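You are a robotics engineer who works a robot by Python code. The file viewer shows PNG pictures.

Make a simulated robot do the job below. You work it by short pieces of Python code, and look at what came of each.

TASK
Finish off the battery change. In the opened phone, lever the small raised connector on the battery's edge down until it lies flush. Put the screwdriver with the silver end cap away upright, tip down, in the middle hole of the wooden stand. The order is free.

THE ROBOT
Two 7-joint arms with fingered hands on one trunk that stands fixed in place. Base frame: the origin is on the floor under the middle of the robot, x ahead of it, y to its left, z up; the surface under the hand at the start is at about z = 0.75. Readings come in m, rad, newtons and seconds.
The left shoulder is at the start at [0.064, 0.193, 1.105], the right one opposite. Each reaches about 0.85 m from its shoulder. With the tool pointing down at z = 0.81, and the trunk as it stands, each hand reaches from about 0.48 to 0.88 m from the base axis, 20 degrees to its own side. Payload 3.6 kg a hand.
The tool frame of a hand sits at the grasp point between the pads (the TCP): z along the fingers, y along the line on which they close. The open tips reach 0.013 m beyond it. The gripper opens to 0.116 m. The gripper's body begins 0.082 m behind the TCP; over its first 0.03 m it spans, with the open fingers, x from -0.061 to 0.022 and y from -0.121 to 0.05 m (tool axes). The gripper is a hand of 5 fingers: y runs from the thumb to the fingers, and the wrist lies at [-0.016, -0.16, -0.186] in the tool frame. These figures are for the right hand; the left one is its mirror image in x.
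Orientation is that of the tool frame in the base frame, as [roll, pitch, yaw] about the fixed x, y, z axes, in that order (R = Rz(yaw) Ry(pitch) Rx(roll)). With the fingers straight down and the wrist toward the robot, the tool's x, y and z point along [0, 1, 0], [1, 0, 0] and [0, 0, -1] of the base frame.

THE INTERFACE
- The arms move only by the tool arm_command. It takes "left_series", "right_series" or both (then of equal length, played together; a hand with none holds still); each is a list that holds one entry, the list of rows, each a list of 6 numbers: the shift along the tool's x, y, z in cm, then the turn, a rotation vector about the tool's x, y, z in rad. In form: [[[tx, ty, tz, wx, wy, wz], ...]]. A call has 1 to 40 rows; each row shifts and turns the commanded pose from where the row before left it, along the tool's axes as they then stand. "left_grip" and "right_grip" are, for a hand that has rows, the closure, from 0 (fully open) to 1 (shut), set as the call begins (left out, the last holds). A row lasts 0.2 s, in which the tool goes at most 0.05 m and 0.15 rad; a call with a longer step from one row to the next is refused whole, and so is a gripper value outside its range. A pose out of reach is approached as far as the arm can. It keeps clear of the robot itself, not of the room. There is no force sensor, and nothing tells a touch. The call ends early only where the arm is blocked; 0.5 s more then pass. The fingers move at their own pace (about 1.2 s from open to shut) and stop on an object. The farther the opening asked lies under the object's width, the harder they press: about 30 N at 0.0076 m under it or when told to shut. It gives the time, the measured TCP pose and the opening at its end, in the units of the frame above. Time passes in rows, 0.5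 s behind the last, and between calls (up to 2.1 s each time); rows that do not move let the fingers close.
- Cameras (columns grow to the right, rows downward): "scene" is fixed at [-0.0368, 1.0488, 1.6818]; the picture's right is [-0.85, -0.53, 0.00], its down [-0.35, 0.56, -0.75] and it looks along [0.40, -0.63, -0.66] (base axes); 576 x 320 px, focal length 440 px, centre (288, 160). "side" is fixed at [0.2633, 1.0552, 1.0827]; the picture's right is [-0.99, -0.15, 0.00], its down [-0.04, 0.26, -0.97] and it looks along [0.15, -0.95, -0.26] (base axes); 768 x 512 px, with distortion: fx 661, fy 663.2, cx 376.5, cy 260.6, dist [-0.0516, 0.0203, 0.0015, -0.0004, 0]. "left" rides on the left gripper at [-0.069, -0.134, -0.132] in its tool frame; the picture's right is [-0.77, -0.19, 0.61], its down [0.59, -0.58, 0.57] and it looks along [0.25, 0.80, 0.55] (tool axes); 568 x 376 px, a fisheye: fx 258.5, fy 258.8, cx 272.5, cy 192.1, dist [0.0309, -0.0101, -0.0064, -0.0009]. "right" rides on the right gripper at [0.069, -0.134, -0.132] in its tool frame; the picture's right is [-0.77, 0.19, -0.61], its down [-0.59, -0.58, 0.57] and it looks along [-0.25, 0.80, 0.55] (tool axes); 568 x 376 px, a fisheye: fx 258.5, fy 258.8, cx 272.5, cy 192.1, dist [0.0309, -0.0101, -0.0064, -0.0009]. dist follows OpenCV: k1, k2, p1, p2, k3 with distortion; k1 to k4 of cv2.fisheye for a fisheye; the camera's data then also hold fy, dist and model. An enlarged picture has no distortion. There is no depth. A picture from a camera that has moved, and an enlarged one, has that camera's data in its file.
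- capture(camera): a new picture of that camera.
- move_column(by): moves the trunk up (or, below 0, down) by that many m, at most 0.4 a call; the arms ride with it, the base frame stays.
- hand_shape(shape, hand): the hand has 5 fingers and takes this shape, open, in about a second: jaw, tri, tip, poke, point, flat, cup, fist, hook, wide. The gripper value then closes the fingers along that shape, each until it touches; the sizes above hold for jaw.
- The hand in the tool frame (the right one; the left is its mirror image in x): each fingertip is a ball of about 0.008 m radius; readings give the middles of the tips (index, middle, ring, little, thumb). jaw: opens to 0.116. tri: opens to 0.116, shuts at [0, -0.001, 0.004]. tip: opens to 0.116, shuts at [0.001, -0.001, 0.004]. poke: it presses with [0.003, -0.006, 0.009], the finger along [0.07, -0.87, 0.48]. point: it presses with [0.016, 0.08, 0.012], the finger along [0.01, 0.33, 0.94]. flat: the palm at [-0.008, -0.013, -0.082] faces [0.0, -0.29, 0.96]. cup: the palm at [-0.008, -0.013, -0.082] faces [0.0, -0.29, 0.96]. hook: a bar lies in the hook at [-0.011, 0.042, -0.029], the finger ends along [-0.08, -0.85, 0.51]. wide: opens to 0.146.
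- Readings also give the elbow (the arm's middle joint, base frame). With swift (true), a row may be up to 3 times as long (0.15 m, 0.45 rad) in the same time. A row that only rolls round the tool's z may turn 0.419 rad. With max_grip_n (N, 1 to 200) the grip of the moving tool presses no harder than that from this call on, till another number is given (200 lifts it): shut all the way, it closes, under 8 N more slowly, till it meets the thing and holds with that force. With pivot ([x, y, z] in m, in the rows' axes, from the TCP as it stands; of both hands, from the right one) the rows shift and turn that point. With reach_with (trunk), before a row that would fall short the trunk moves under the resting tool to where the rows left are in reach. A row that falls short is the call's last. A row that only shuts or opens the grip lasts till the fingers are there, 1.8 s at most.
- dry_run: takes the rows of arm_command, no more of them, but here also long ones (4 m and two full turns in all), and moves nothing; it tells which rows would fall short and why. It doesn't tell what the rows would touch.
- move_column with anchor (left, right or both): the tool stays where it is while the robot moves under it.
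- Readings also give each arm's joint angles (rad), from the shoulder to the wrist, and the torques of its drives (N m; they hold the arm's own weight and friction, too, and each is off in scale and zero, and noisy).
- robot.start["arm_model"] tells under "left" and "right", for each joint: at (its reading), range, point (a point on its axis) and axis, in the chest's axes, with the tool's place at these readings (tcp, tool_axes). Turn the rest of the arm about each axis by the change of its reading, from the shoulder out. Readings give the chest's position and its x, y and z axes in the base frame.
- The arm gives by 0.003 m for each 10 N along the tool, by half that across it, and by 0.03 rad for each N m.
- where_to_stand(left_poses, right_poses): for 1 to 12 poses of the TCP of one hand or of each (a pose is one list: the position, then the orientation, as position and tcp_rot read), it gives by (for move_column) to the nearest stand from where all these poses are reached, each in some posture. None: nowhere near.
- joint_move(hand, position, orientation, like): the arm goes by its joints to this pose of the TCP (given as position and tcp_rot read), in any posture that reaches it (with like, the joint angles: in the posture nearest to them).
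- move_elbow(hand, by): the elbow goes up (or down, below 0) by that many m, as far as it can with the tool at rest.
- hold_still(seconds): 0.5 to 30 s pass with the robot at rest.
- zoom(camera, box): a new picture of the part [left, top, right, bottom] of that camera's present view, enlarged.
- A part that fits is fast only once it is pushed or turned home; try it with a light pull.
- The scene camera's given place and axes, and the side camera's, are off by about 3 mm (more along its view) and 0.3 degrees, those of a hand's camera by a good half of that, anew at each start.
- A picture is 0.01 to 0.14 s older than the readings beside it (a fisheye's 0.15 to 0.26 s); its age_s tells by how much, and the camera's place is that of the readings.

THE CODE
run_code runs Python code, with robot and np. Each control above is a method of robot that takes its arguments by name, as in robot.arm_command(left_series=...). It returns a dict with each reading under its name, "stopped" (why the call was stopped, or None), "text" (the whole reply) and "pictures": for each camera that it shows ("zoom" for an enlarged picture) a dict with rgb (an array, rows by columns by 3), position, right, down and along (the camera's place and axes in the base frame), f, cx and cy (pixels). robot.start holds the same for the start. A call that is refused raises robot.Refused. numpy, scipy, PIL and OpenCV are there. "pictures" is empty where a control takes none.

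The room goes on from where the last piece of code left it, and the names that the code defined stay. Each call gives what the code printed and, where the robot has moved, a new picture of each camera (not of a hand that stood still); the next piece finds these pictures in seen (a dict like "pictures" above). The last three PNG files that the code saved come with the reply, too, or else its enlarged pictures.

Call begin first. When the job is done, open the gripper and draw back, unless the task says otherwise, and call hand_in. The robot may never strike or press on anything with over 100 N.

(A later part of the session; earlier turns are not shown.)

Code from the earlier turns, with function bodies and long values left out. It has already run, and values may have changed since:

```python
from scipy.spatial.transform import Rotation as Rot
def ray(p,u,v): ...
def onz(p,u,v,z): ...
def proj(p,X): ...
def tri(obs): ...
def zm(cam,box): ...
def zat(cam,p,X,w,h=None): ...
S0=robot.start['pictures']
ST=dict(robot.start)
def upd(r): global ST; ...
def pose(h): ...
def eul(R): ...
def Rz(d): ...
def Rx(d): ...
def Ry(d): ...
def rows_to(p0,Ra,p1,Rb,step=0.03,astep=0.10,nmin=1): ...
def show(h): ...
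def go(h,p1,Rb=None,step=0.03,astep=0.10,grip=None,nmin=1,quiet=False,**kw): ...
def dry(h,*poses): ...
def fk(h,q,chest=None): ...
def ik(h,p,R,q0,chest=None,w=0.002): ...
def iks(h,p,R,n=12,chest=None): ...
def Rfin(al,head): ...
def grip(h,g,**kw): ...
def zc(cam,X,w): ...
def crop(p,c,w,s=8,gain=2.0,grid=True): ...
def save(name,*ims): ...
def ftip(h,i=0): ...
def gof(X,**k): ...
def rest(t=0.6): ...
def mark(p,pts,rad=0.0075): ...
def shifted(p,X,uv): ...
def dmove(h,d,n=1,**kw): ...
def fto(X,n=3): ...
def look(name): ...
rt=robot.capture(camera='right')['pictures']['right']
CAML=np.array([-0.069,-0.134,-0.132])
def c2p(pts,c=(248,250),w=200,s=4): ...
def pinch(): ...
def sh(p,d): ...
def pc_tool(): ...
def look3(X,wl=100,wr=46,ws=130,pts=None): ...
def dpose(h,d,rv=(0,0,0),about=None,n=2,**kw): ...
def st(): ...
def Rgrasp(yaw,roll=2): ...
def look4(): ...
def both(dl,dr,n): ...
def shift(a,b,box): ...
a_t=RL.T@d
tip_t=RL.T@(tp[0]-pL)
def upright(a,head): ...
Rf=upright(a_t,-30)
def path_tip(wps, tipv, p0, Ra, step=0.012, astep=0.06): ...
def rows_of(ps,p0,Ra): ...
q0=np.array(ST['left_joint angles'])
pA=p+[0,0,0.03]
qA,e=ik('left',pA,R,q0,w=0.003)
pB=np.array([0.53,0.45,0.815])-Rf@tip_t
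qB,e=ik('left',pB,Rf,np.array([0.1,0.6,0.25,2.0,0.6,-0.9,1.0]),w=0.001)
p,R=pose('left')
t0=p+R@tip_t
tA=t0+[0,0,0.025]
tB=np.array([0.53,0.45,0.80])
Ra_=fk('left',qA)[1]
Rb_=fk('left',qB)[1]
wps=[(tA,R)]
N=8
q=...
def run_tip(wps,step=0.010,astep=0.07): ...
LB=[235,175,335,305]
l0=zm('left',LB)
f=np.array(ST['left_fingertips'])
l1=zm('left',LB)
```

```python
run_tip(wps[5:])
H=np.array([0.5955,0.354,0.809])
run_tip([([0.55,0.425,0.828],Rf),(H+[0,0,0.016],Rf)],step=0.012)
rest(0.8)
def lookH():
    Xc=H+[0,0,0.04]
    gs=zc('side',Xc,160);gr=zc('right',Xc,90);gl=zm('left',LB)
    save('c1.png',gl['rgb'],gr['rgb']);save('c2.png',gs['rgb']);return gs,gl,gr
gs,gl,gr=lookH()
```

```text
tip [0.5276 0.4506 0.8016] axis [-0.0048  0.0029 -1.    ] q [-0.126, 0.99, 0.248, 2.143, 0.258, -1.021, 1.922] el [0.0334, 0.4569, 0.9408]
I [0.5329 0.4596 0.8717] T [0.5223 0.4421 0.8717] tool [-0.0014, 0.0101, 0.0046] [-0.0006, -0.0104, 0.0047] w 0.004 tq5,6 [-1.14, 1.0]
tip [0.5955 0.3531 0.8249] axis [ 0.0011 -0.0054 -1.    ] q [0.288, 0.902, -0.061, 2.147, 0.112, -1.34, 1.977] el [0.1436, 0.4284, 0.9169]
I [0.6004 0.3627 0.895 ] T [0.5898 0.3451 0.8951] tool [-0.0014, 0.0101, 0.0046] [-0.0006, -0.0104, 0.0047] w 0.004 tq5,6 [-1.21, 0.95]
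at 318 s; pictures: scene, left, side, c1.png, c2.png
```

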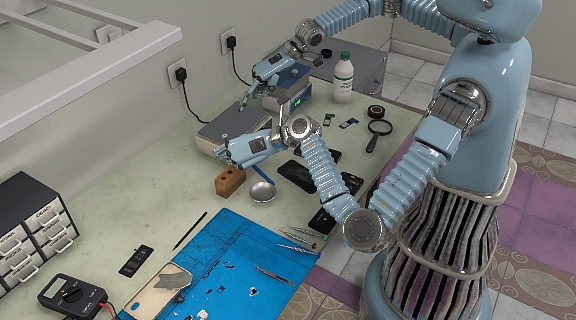

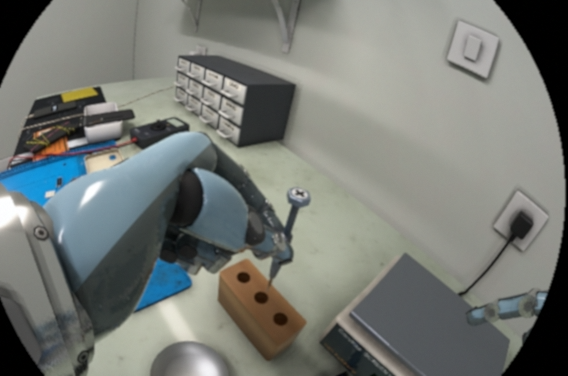

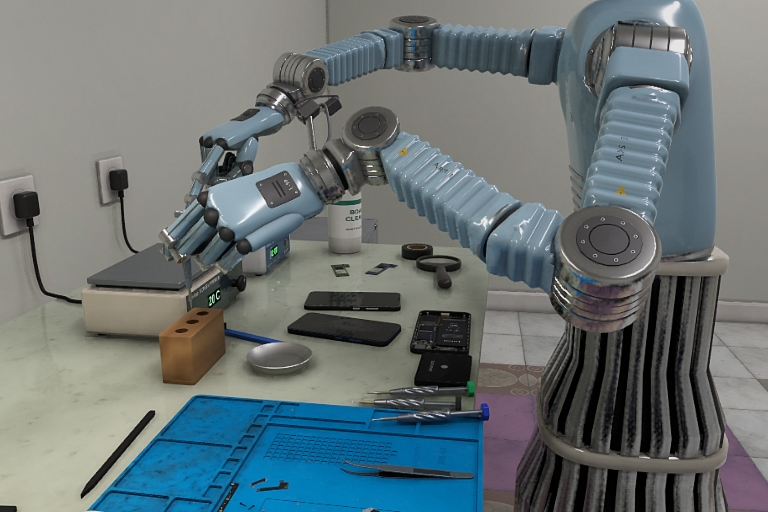

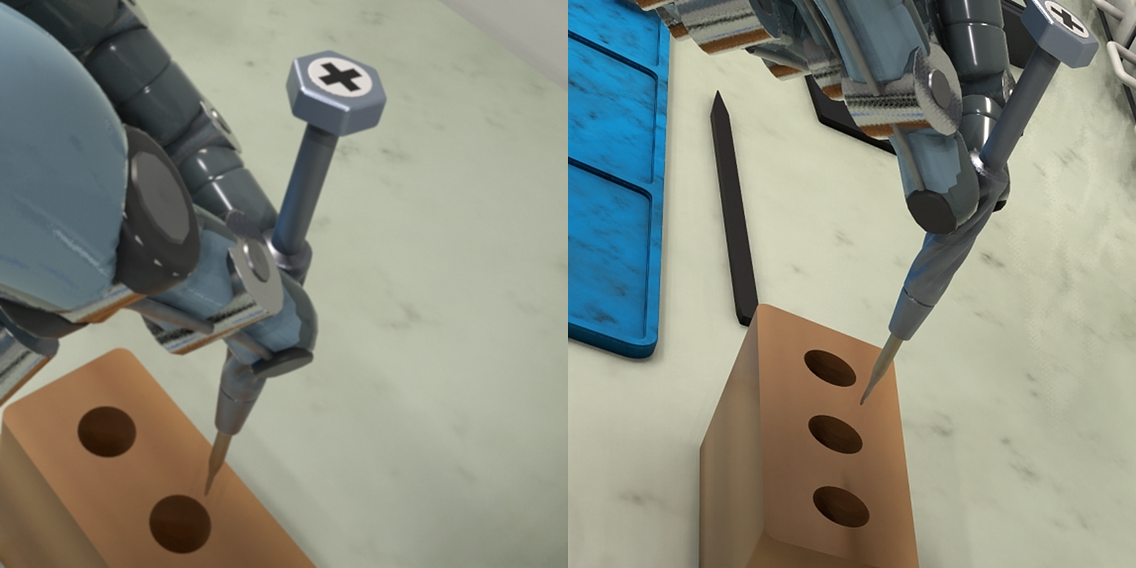

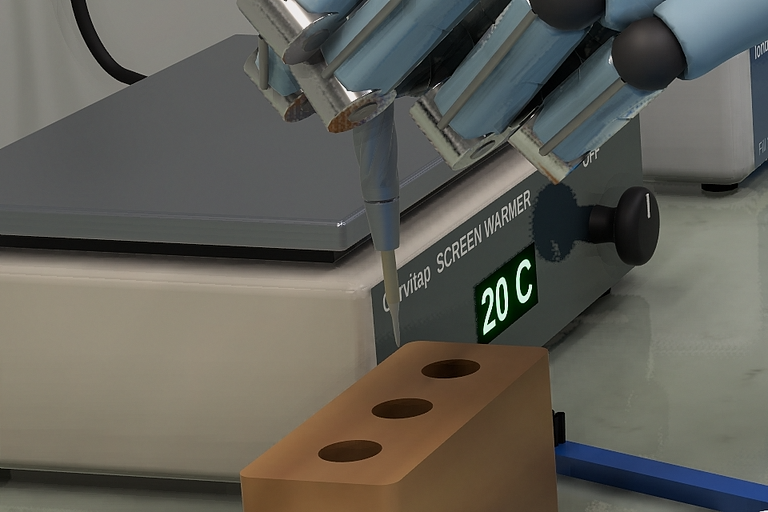

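```python
Hh=tri([(gs,402,408.5),(gl,180,524),(gr,267.5,434)]);tp=tri([(gs,398,346),(gl,207,495),(gr,293,405)]);co=tri([(gs,386,247),(gl,228,425),(gr,332,333)]);ca=tri([(gl,337,93),(gr,493,32)])
print(Hh,tp,co,ca,sep='\n')
# correct each view so that the hole falls on one common point
gsc=shifted(gs,Hh[0],(402,408.5));glc=shifted(gl,Hh[0],(180,524));grc=shifted(gr,Hh[0],(267.5,434))
tp=tri([(gsc,398,346),(glc,207,495),(grc,293,405)]);co=tri([(gsc,386,247),(glc,228,425),(grc,332,333)]);ca=tri([(glc,337,93),(grc,493,32)]);bd=tri([(gsc,375,135),(grc,377,250)])
print('rel tip',tp[0]-Hh[0],tp[1],'cone',co[0]-Hh[0],co[1],'cap',ca[0]-Hh[0],ca[1])
# axis from the image lines in side and right views
def plane(p,a,b):
    n=np.cross(ray(p,*a)[1],ray(p,*b)[1]);return n/np.linalg.norm(n)
Ns=np.array([plane(gs,(398,346),(375,135)),plane(gr,(293,405),(493,32)),plane(gl,(207,495),(337,93))])
v=np.linalg.svd(Ns)[2][-1];v*=-np.sign(v[2]);print('axis',v,Ns@v,Ns)
```

```text
(array([0.5952, 0.3545, 0.8086]), [0.0013, 0.002, 0.0015])
(array([0.5968, 0.3509, 0.8239]), [0.0014, 0.0022, 0.0016])
(array([0.5975, 0.3514, 0.85  ]), [0.0012, 0.0019, 0.0016])
(array([0.6023, 0.3552, 0.9376]), [0.0012, 0.0012])
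rel tip [ 0.0016 -0.0036  0.0153] [0.0001, 0.0003, 0.0002] cone [ 0.0024 -0.0031  0.0413] [0.0002, 0.0001, 0.0002] cap [ 0.0053 -0.0016  0.1302] [0.0003, 0.0003]
axis [-0.0276 -0.0115 -0.9996] [ 0.0004  0.0007 -0.0005] [[-0.8999 -0.435   0.0294]
 [ 0.947  -0.3205 -0.0231]
 [ 0.5593 -0.8289 -0.0053]]
at 318 s; pictures: none, as the robot has not moved
```

```python
p,R=pose('left')
w=np.cross(v,[0,0,-1.])
dpose('left',[-0.0016,0.0036,-0.005],w,about=p+R@tip_t,n=4);rest(0.6)
dmove('left',[0,0,-0.010],3);rest(0.8);p,R=pose('left');print(p+R@tip_t);st()
gs,gl,gr=lookH()
```

```text
[0.5942 0.3555 0.8093]
I [0.5975 0.3639 0.8796] T [0.5868 0.3464 0.8791] tool [-0.0014, 0.0101, 0.0046] [-0.0006, -0.0104, 0.0047] w 0.004 tq5,6 [-1.34, 0.84]
at 322 s; pictures: scene, left, side, c1.png, c2.png
```

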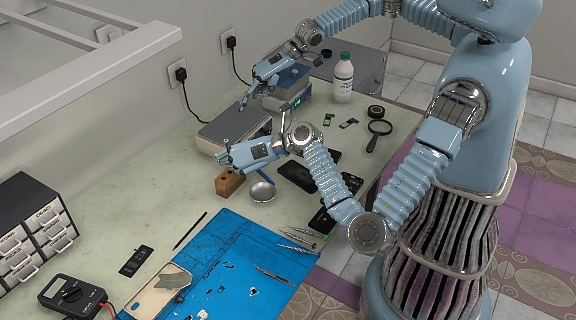

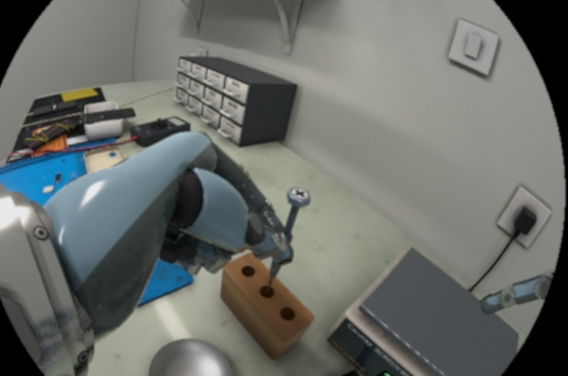

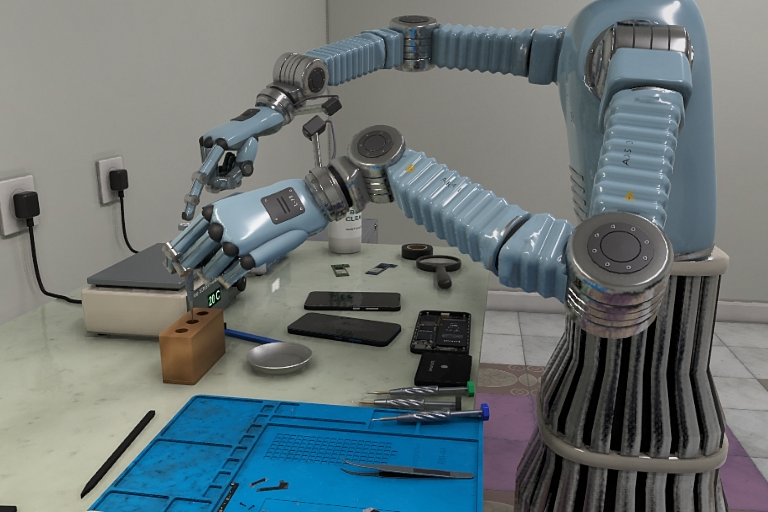

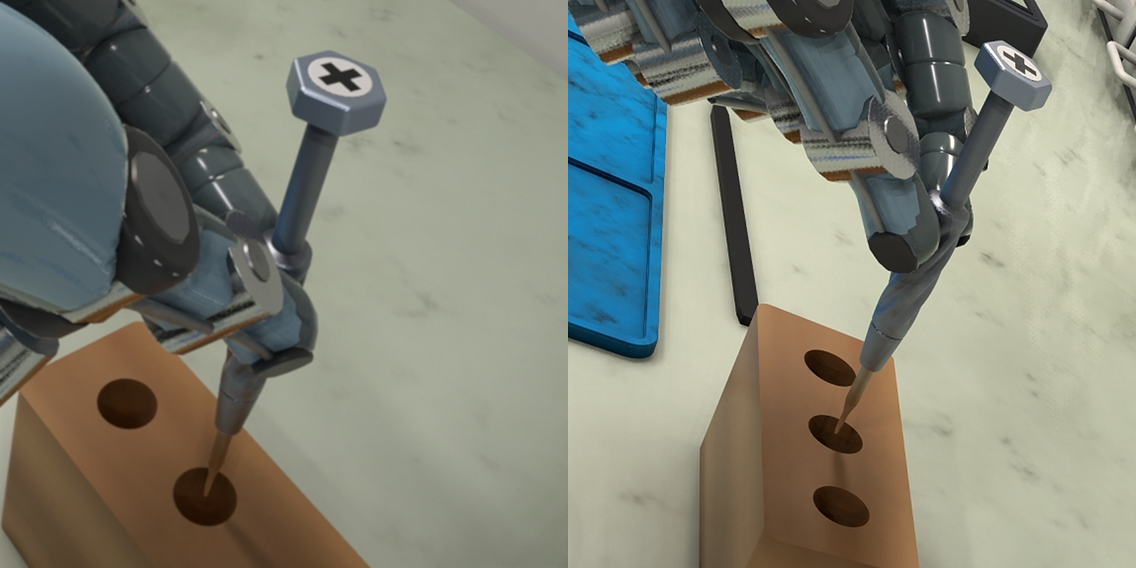

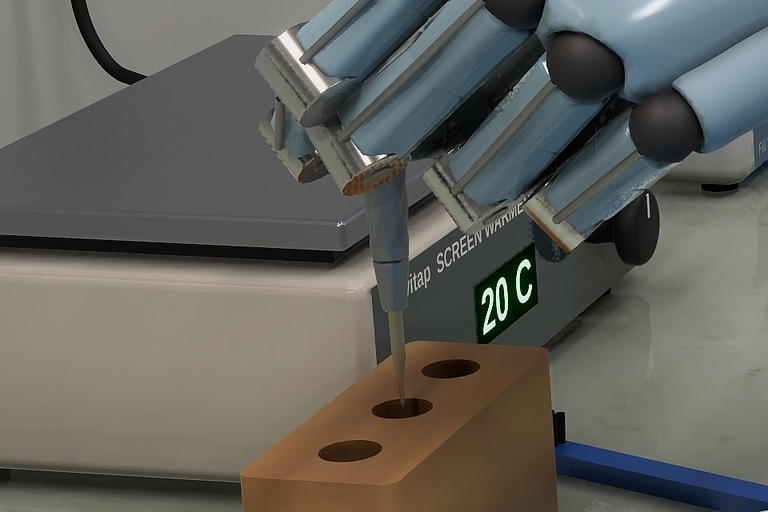

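```python
dmove('left',[0,0,-0.036],8);rest(0.8);p,R=pose('left');print(p+R@tip_t);st();print(ST['left_elbow'])
gs,gl,gr=lookH()
```

```text
[0.5938 0.3571 0.7746]
I [0.5971 0.3655 0.8449] T [0.5864 0.348  0.8444] tool [-0.0014, 0.0101, 0.0046] [-0.0006, -0.0104, 0.0047] w 0.004 tq5,6 [-1.34, 0.84]
[0.1207, 0.4194, 0.8945]
at 324 s; pictures: scene, left, side, c1.png, c2.png
```

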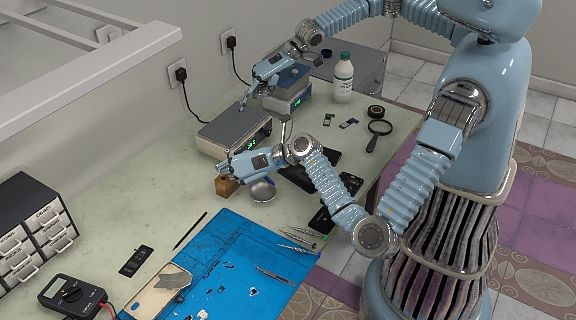

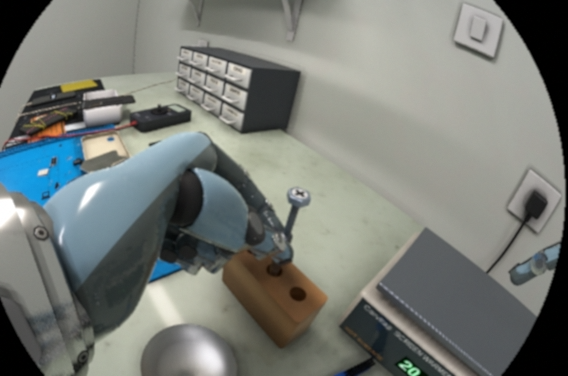

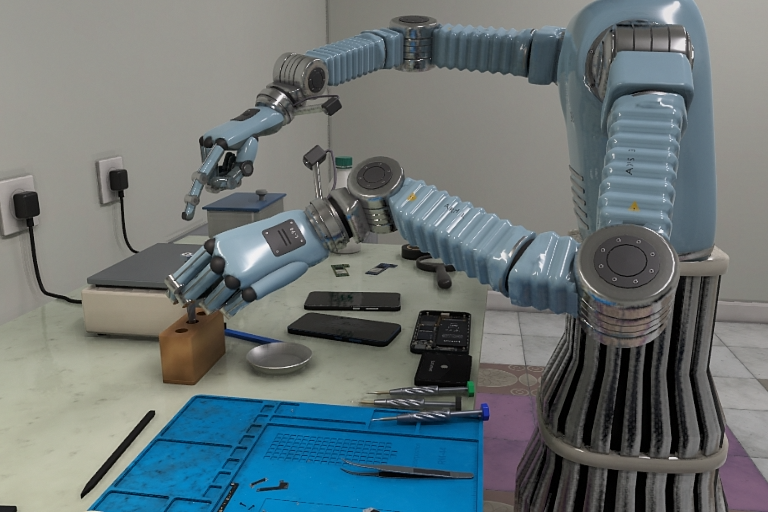

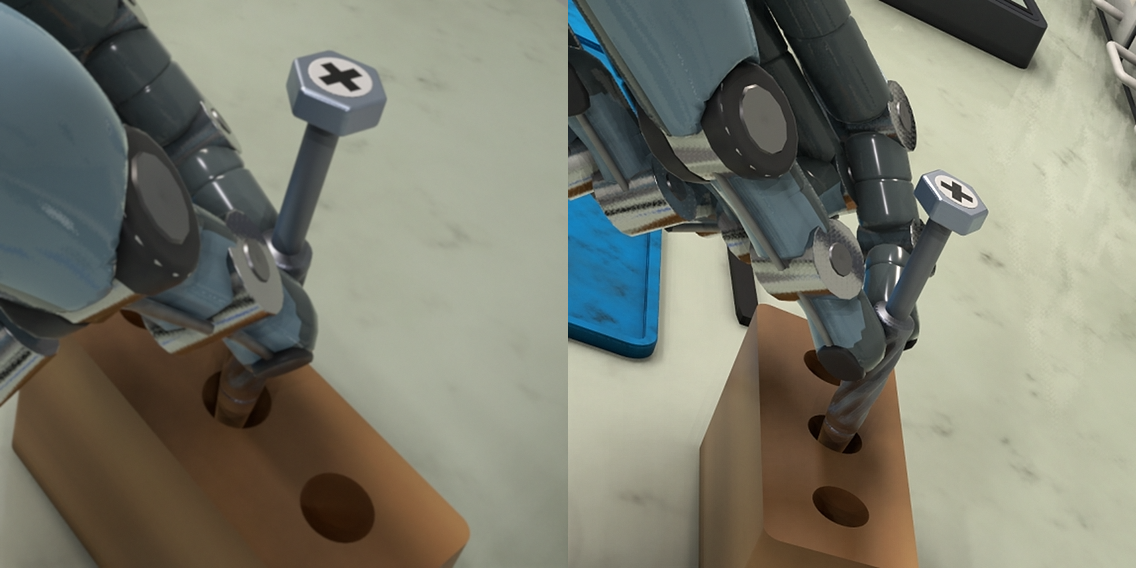

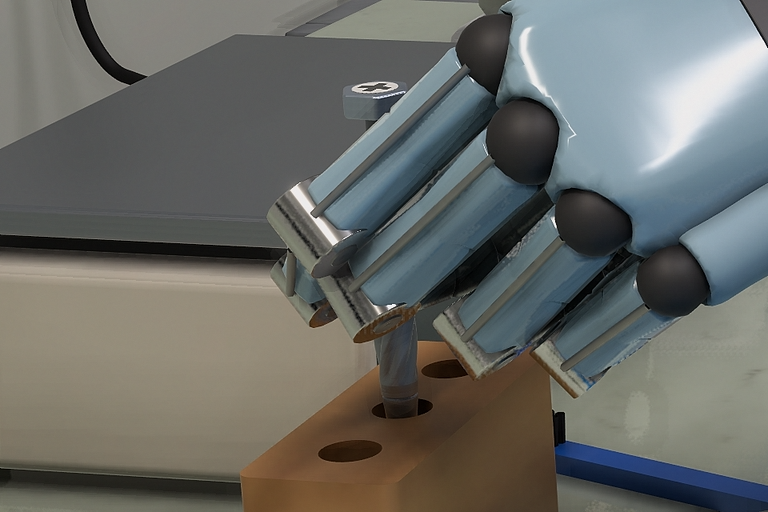

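```python
lref=gl
dmove('left',[0,0,-0.013],5);rest(0.6)
for i in range(5):
    p,R=pose('left');z=zm('left',LB);s_=shift(lref,z,(295,55,380,130))
    print((p+R@tip_t).round(4),'cap shift',s_,ST['left_joint torques'],ST['left_fingertips'][0],ST['left_fingertips'][4])
    if np.hypot(*s_)>2.5 or i==4:break
    dmove('left',[0,0,-0.0015],2);rest(0.6)
gs,gl,gr=lookH()
```

```text
[0.594  0.3567 0.7596] cap shift [ 0.04 -0.02] [8.32, 9.54, 6.52, 6.36, -1.31, 0.76, -0.08] [-0.0014, 0.0101, 0.0046] [-0.0006, -0.0104, 0.0047]
[0.5941 0.3558 0.759 ] cap shift [ 0.06 -0.04] [8.14, 8.87, 6.04, 6.34, -1.28, 0.82, -0.02] [-0.0014, 0.0101, 0.0046] [-0.0006, -0.0104, 0.0047]
[0.5947 0.3564 0.7574] cap shift [ 0.04 -0.05] [8.04, 8.88, 6.07, 5.9, -1.31, 0.81, -0.07] [-0.0014, 0.0101, 0.0046] [-0.0006, -0.0104, 0.0047]
[0.5946 0.3563 0.7567] cap shift [-0.51 -1.64] [7.04, 8.9, 5.75, 5.76, -1.05, 0.54, -0.12] [-0.0014, 0.0101, 0.0046] [-0.0006, -0.0104, 0.0047]
[0.5933 0.3569 0.7538] cap shift [ 2.04 -6.29] [8.31, 7.87, 5.2, 6.08, -1.18, 0.92, 0.0] [-0.0022, 0.0065, 0.0034] [-0.0012, -0.0074, 0.0029]
at 332 s; pictures: scene, left, side, c1.png, c2.png
```

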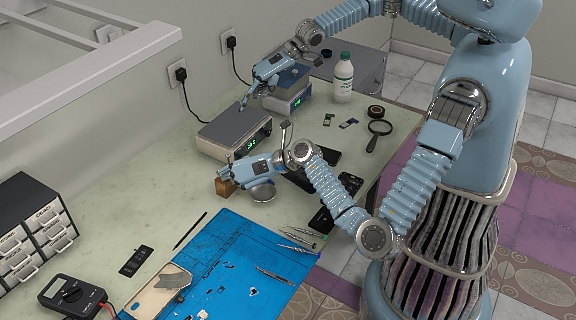

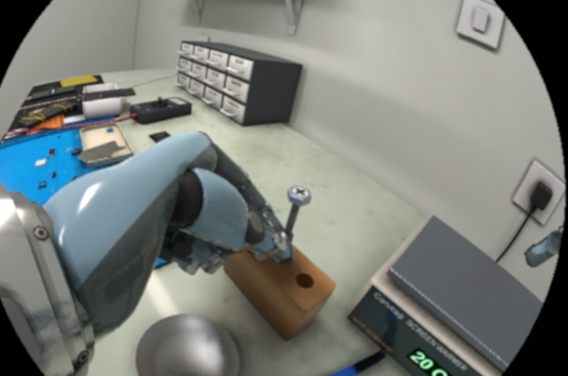

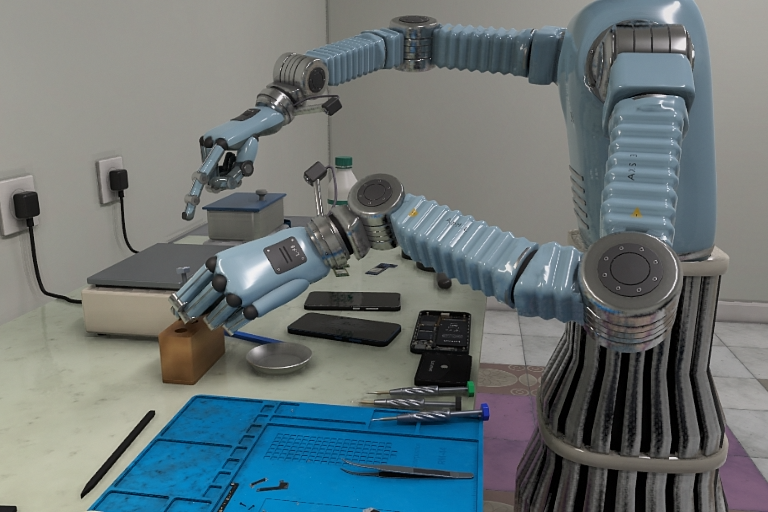

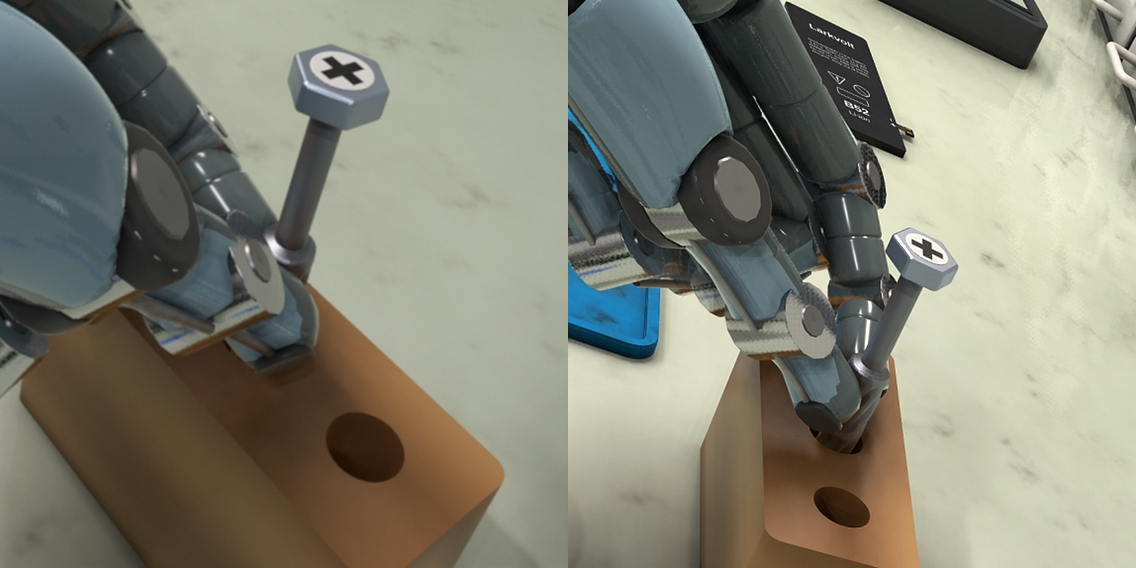

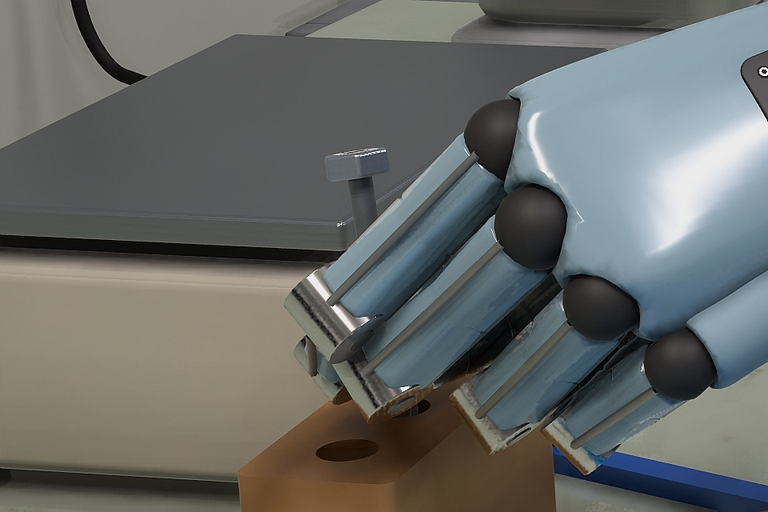

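```python
r=grip('left',0.72);rest(1.0);st()
gs,gl,gr=lookH()
```

```text
I [0.6026 0.378  0.8241] T [0.5778 0.335  0.8243] tool [-0.0002, 0.0241, 0.0034] [-0.0001, -0.0256, 0.0038] w 0.034 tq5,6 [-1.22, 0.79]
at 334 s; pictures: scene, left, side, c1.png, c2.png
```

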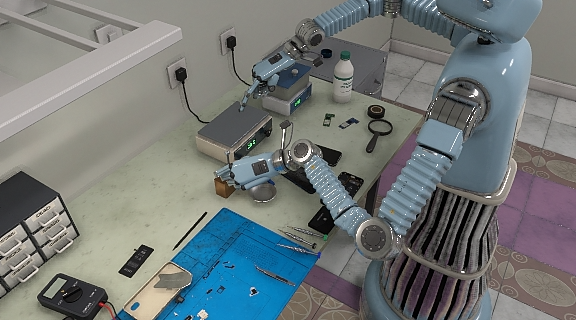

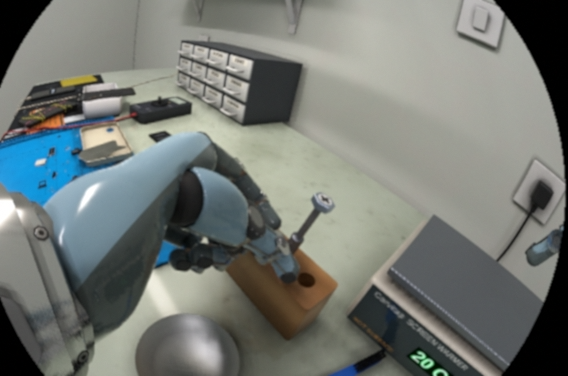

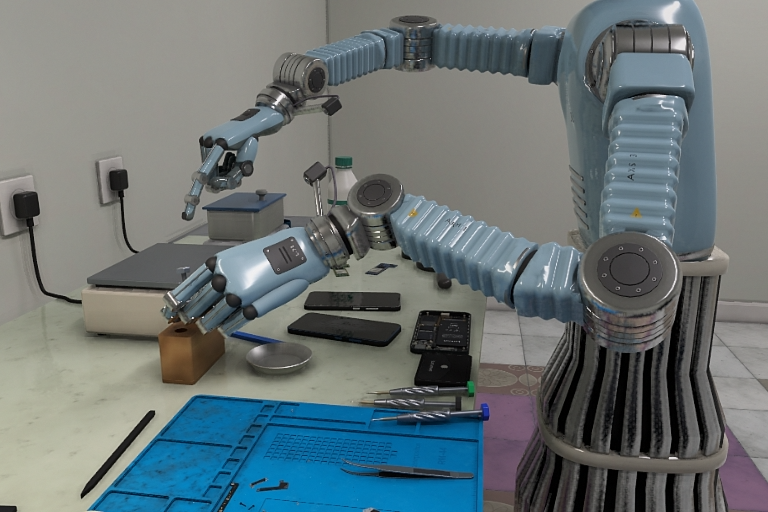

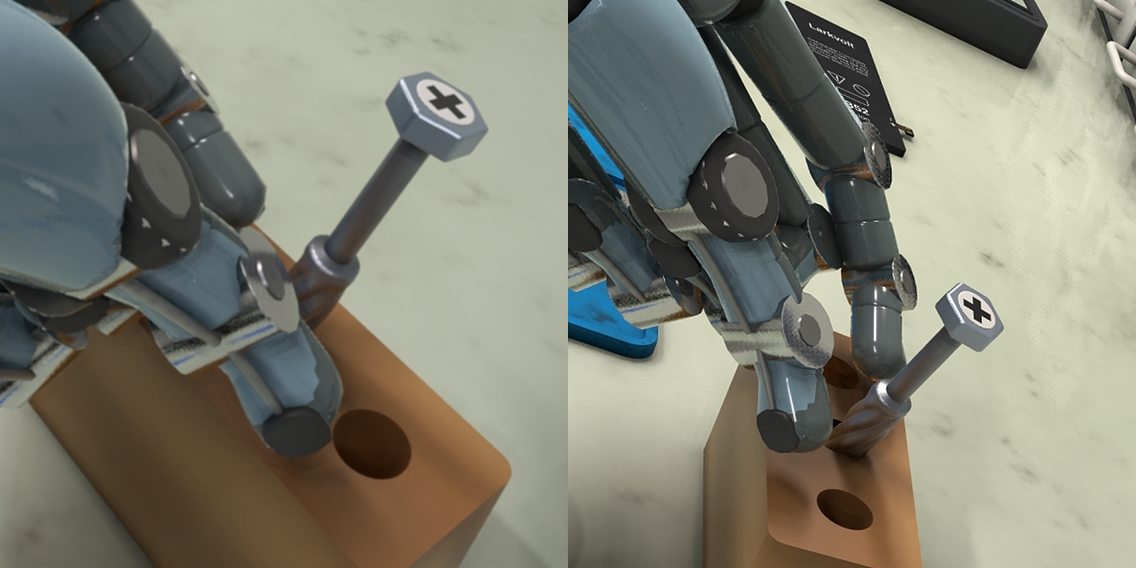

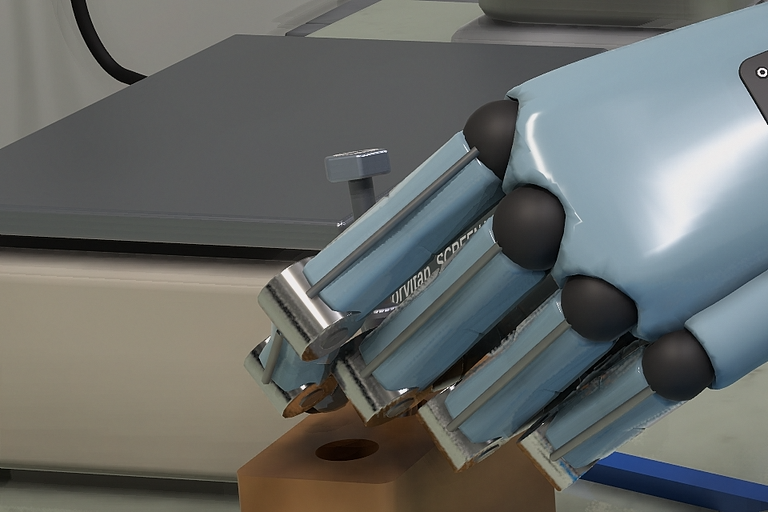

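```python
p,R=pose('left')
dmove('left',-R[:,2]*0.04,6)
dmove('left',-R[:,2]*0.06+np.array([0,0,0.03]),4);rest(1.5);show('left')
Xc=H+[0,0,0.02]
gs=zc('side',Xc,170);gr=zc('right',Xc,90);gl=zc('left',Xc,110);gc=zc('scene',Xc,96)
save('c1.png',gl['rgb'],gr['rgb']);save('c2.png',gs['rgb']);save('c3.png',gc['rgb'])
```

```text
left p [0.5212 0.3968 0.9218] x [-0.5564  0.3183 -0.7675] y [ 0.5002  0.8659 -0.0036] z [ 0.6635 -0.386  -0.641 ] w 0.034 
 q [-0.035, 1.028, 0.192, 2.337, 0.213, -1.26, 2.023] elbow [0.0602, 0.4646, 0.9451] 
 tq [4.74, 10.09, 6.43, 4.01, -1.27, 0.84, -0.09] stopped None
at 338 s; pictures: scene, left, side, c1.png, c2.png, c3.png
```

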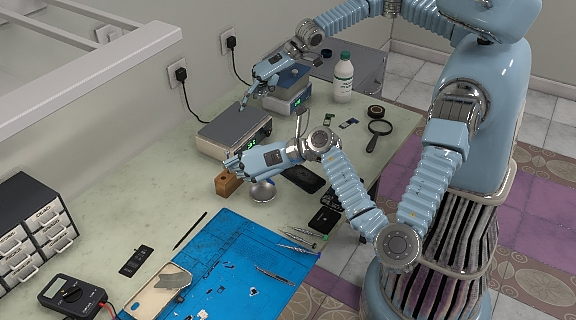

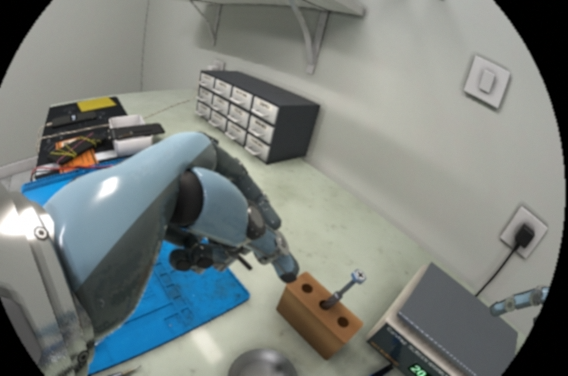

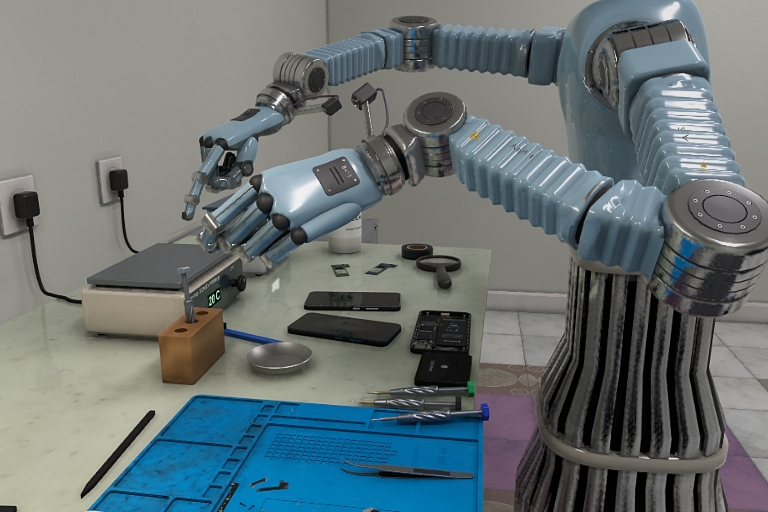

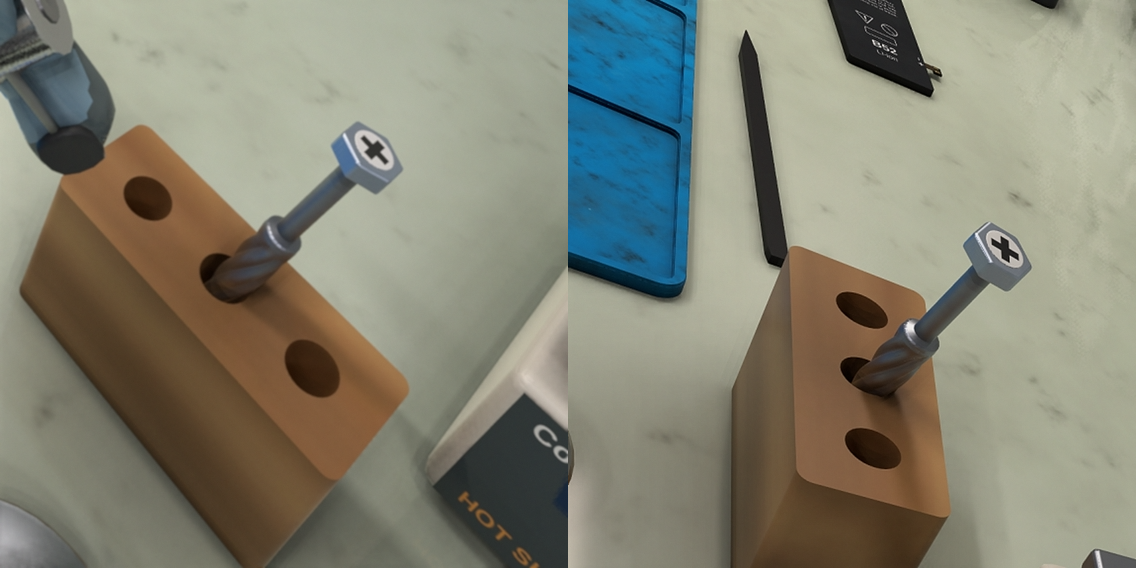

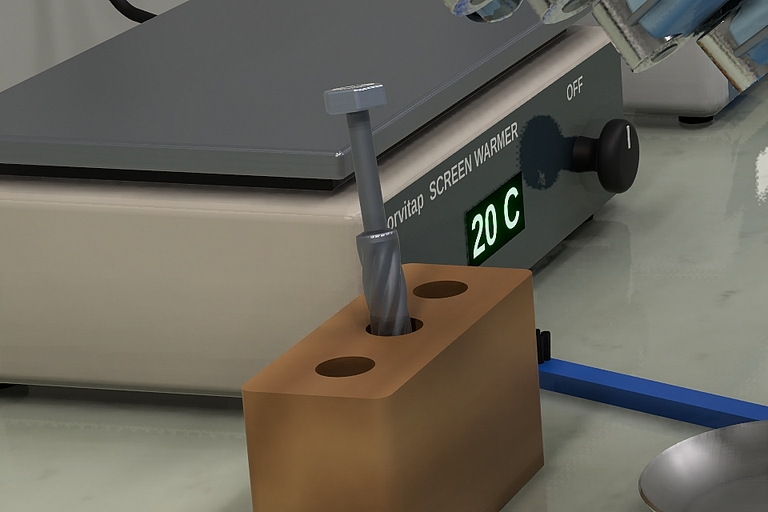

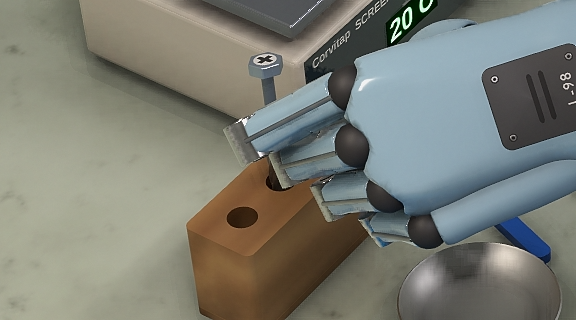

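```python
Hh=tri([(gs,394.5,326),(gl,225,279),(gr,299,376)]);ct=tri([(gs,354,87),(gl,374,148),(gr,436,246)]);be=tri([(gs,377,233),(gl,282,234),(gr,352,334)])
h1_=tri([(gs,345,366),(gl,148,198),(gr,294,310)]);h3_=tri([(gs,440,289),(gl,312,368),(gr,305,448)])
print(Hh,h1_,h3_,ct,be,sep='\n')
d=ct[0]-be[0];print(np.linalg.norm(d));d/=np.linalg.norm(d);print(d,np.degrees(np.arccos(d[2])))
Ns=np.array([plane(gs,(391,320),(354,87)),plane(gr,(352,334),(436,246)),plane(gl,(282,234),(374,148))])
v=np.linalg.svd(Ns)[2][-1];v*=np.sign(v[2]);print(v,np.degrees(np.arccos(v[2])),Ns@v)
print('tip rel hole',ct[0]-v*0.119-Hh[0],'axis at rim',ct[0]-v*(ct[0][2]-Hh[0][2])/v[2]-Hh[0])
```

```text
(array([0.596 , 0.3534, 0.8085]), [0.001, 0.0014, 0.0012])
(array([0.5962, 0.3834, 0.8085]), [0.001, 0.0015, 0.0013])
(array([0.596 , 0.3236, 0.8086]), [0.0011, 0.0015, 0.0012])
(array([0.608 , 0.3416, 0.8715]), [0.0011, 0.0015, 0.0012])
(array([0.6016, 0.3478, 0.8325]), [0.0011, 0.0015, 0.0014])
0.04000881496517099
[ 0.1602 -0.156   0.9747] 12.918374418278146
[ 0.1575 -0.1586  0.9747] 12.916558698668075 [ 0.0024  0.0025 -0.0023]
tip rel hole [-0.0067  0.0071 -0.053 ] axis at rim [ 0.0018 -0.0015  0.    ]
at 338 s; pictures: none, as the robot has not moved
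```

```python
a2_=np.array([np.cos(np.radians(45)),0,np.sin(np.radians(45))])
Rf2=upright(a2_,-45) if False else Rfin(45,-45)
def align(u,w_):
    c=np.cross(u,w_);return Rot.from_rotvec(c/np.linalg.norm(c)*np.arccos(np.clip(u@w_,-1,1))).as_matrix()
Rg5=align(np.array([0,0,1.]),v)@Rf2;print(Rg5@a2_,Rg5)
Gp=be[0]-v*0.008;print(Gp)
PCn=np.array([-0.0008,0,0.0048])
dry('left',(Gp-Rg5@PCn-Rg5[:,2]*0.08,Rg5),(Gp-Rg5@PCn,Rg5),(H+[0,0,0.018]-Rf2@PCn,Rf2))
grip('left',0.80)
go('left',Gp-Rg5@PCn-Rg5[:,2]*0.08,Rg5,step=0.02,astep=0.07,quiet=True)
go('left',Gp-Rg5@PCn-Rg5[:,2]*0.022,Rg5,step=0.012);rest(0.8);st()
def lookG():
    gs=zc('side',Gp+[0,0,0.012],128);gr=zc('right',Gp+[0,0,0.012],70);gl=zm('left',LB)
    save('c1.png',mark(gl,pinch()),mark(gr,pinch()));save('c2.png',mark(gs,pinch()));return gs,gl,gr
gs,gl,gr=lookG()
```

```text
[-0.1575  0.1586 -0.9747] [[-0.5987  0.7072  0.376 ]
 [ 0.5995  0.707  -0.3751]
 [-0.5312  0.0008 -0.8473]]
[0.6003 0.3491 0.8247]
every row is in reach
left fingertips at the last pose, as now bent (base frame): [[0.612, 0.372, 0.826], [0.554, 0.368, 0.851], [0.536, 0.377, 0.846], [0.524, 0.385, 0.845], [0.578, 0.336, 0.826]]
left p [0.5898 0.3568 0.8478] x [-0.5927  0.6061 -0.5303] y [0.7118 0.7024 0.0073] z [ 0.3769 -0.3732 -0.8478] w 0.0158 
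 q [0.297, 1.096, -0.187, 2.042, 0.319, -1.168, 1.731] elbow [0.1441, 0.4627, 0.9609] 
 tq [9.0, 10.25, 7.64, 4.62, -1.27, 0.79, -0.02] stopped None
I [0.6049 0.3689 0.8442] T [0.5786 0.3407 0.8438] tool [-0.0001, 0.0193, 0.0044] [-0.0013, -0.0192, 0.0053] w 0.0158 tq5,6 [-1.14, 0.7]
at 346 s; pictures: scene, left, side, c1.png, c2.png
```

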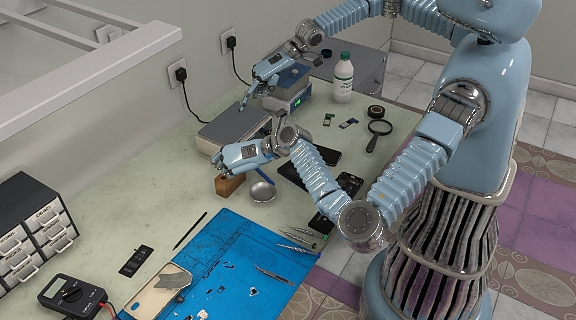

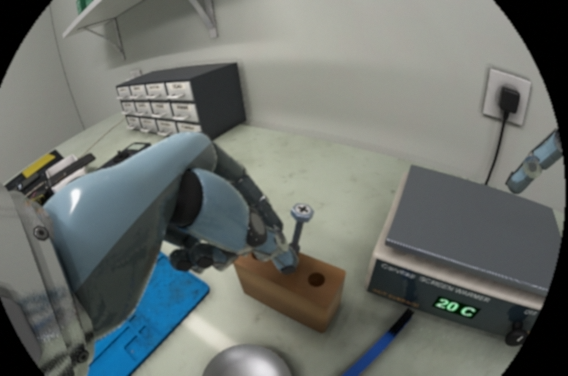

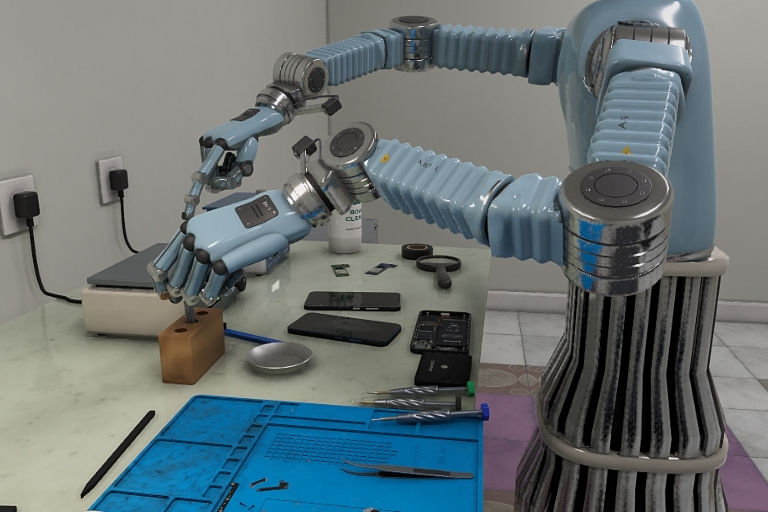

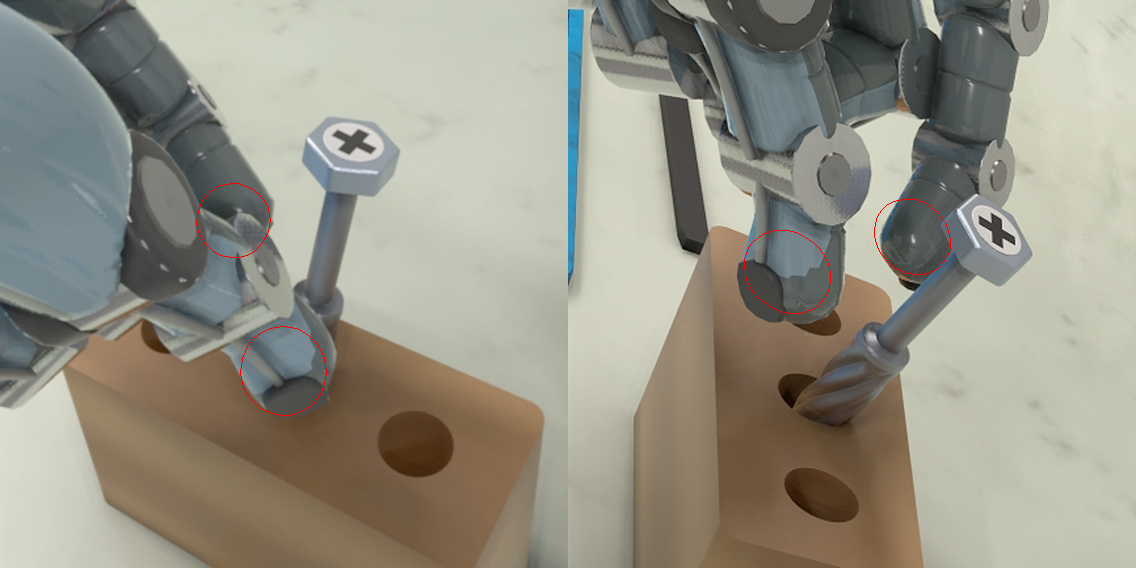

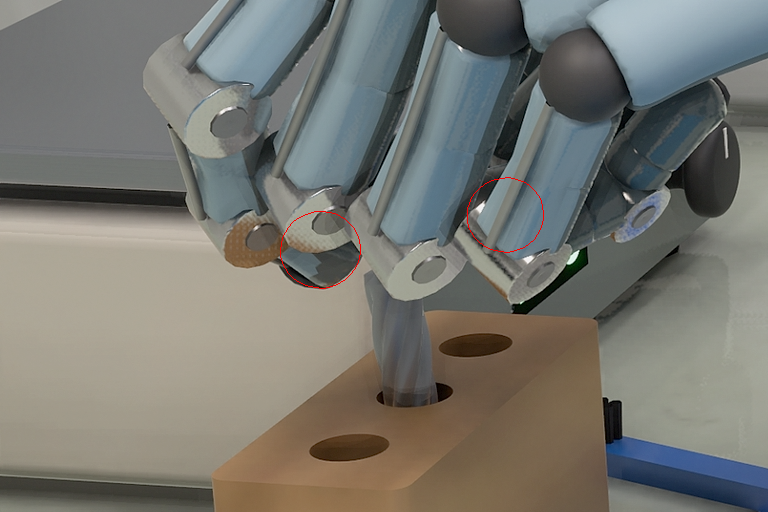

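```python
Rs=Rot.from_euler('xyz',robot.start['left_tcp_rot']).as_matrix()
def toolcam(z):
    q=dict(z);q['position']=CAML
    for k in('right','down','along'):q[k]=Rs.T@S0['left'][k]
    return q
tc=toolcam(gl)
nref=plane(tc,(207,495),(337,93));P0=tip_t-a_t*0.0694
P0=P0-nref*((P0-CAML)@nref);print('ref pinch point',P0,nref)
def eoff(a,b):
    n=plane(tc,a,b);return -((P0-CAML)@n),n
print(eoff((319,301),(352,160)))
Tb=tri([(gl,286,368),(gr,228,279)]);Ib=tri([(gr,350,242),(gs,321,251)]);be2=tri([(gl,319,301),(gr,317,346)])
print(Tb,Ib,be2,(Tb[0]+Ib[0])/2)
p,R=pose('left');dd=(be2[0]-v*0.008)-(Tb[0]+Ib[0])/2;print('to go',dd,'tool',R.T@dd,'by reading',R.T@(Gp-(p+R@PCn)))
dmove('left',Gp-(p+R@PCn),6);rest(0.8);st()
gs,gl,gr=lookG()
```

```text
ref pinch point [-0.002  -0.0013  0.007 ] [-0.5735 -0.4366  0.6932]
(np.float64(0.008807957989351604), array([-0.6422, -0.4163,  0.6436]))
(array([0.5804, 0.3413, 0.8423]), [0.0003, 0.0003]) (array([0.6057, 0.3679, 0.8438]), [0.0005, 0.0005]) (array([0.6039, 0.3491, 0.83  ]), [0.0009, 0.0009]) [0.5931 0.3546 0.843 ]
to go [ 0.0096 -0.0042 -0.0208] tool [0.0029 0.0037 0.0228] by reading [0.0018 0.002  0.0217]
I [0.6148 0.3646 0.8246] T [0.5885 0.3364 0.8242] tool [-0.0001, 0.0193, 0.0044] [-0.0013, -0.0192, 0.0053] w 0.0158 tq5,6 [-1.13, 0.67]
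at 352 s; pictures: scene, left, side, c1.png, c2.png
```

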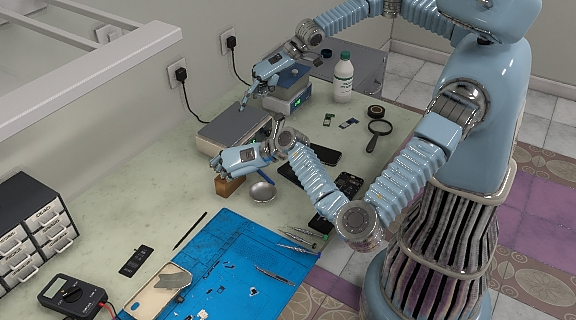

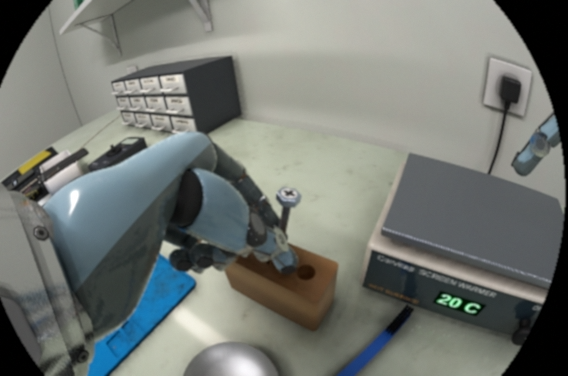

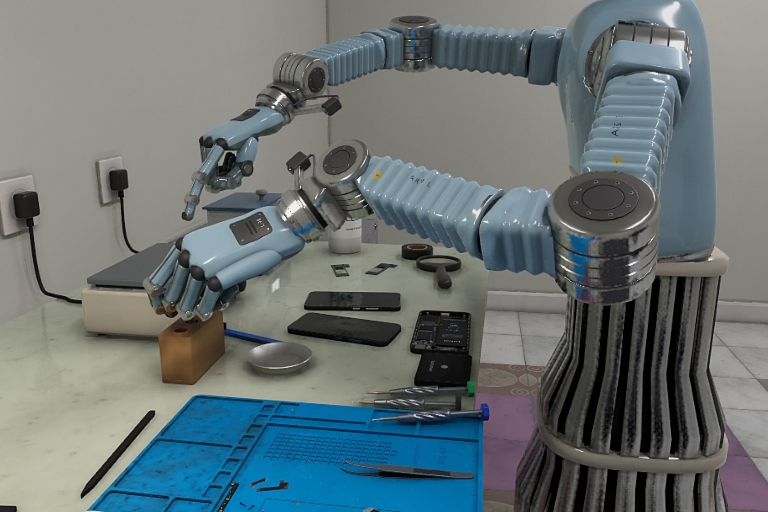

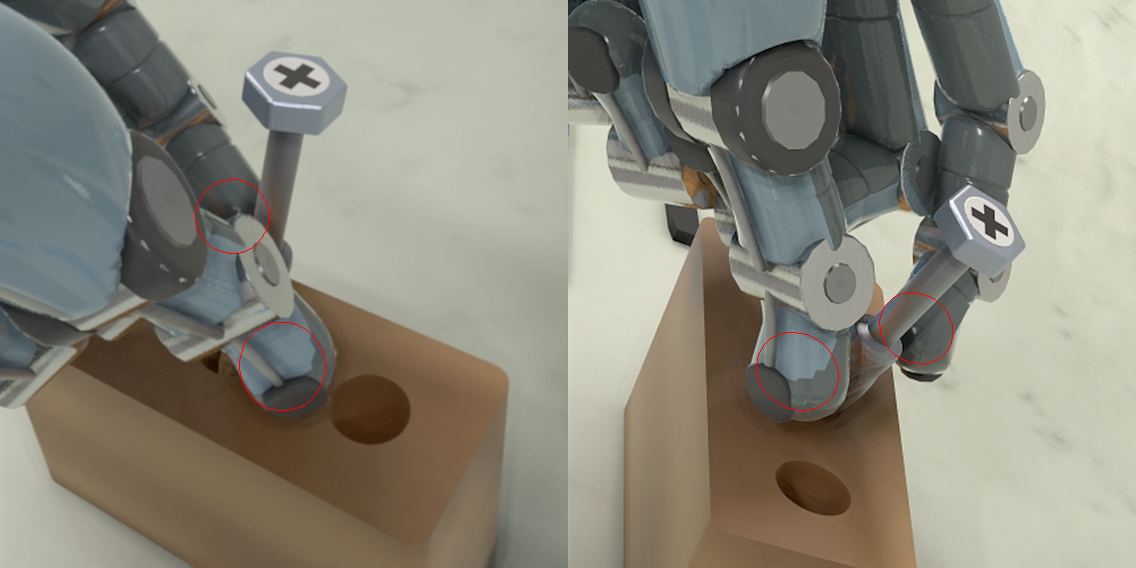

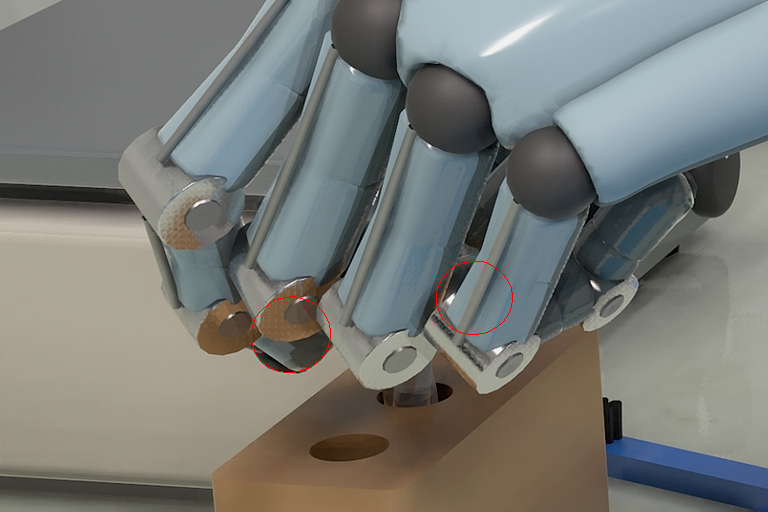

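```python
print(eoff((269,235),(294,94)))
Tb=tri([(gl,286,368),(gr,237,378)]);Ib=tri([(gr,357,338),(gs,291,334)]);ct2=tri([(gl,296,76),(gr,421,219)])
p,R=pose('left');m=(Tb[0]+Ib[0])/2
print(Tb,Ib,ct2,m,sep='\n')
dd=(ct2[0]-v*0.048)-m;print('axis point minus mid, tool',R.T@dd,'outward',dd@(R@np.array([-0.707,0,0.707])))
print('in tool via left cam',R.T@(ct2[0]-v*0.048-gl['position'])+CAML)
```

```text
(np.float64(-0.002634680551203231), array([-0.6694, -0.3362,  0.6625]))
(array([0.5899, 0.3363, 0.8229]), [0.0005, 0.0005])
(array([0.6163, 0.3623, 0.8241]), [0.0005, 0.0005])
(array([0.6097, 0.3424, 0.8704]), [0.0009, 0.0009])
[0.6031 0.3493 0.8235]
axis point minus mid, tool [ 0.0009 -0.0002 -0.0007] outward -0.0011096389820226386
in tool via left cam [0.0004 0.     0.0059]
at 352 s; pictures: none, as the robot has not moved
```

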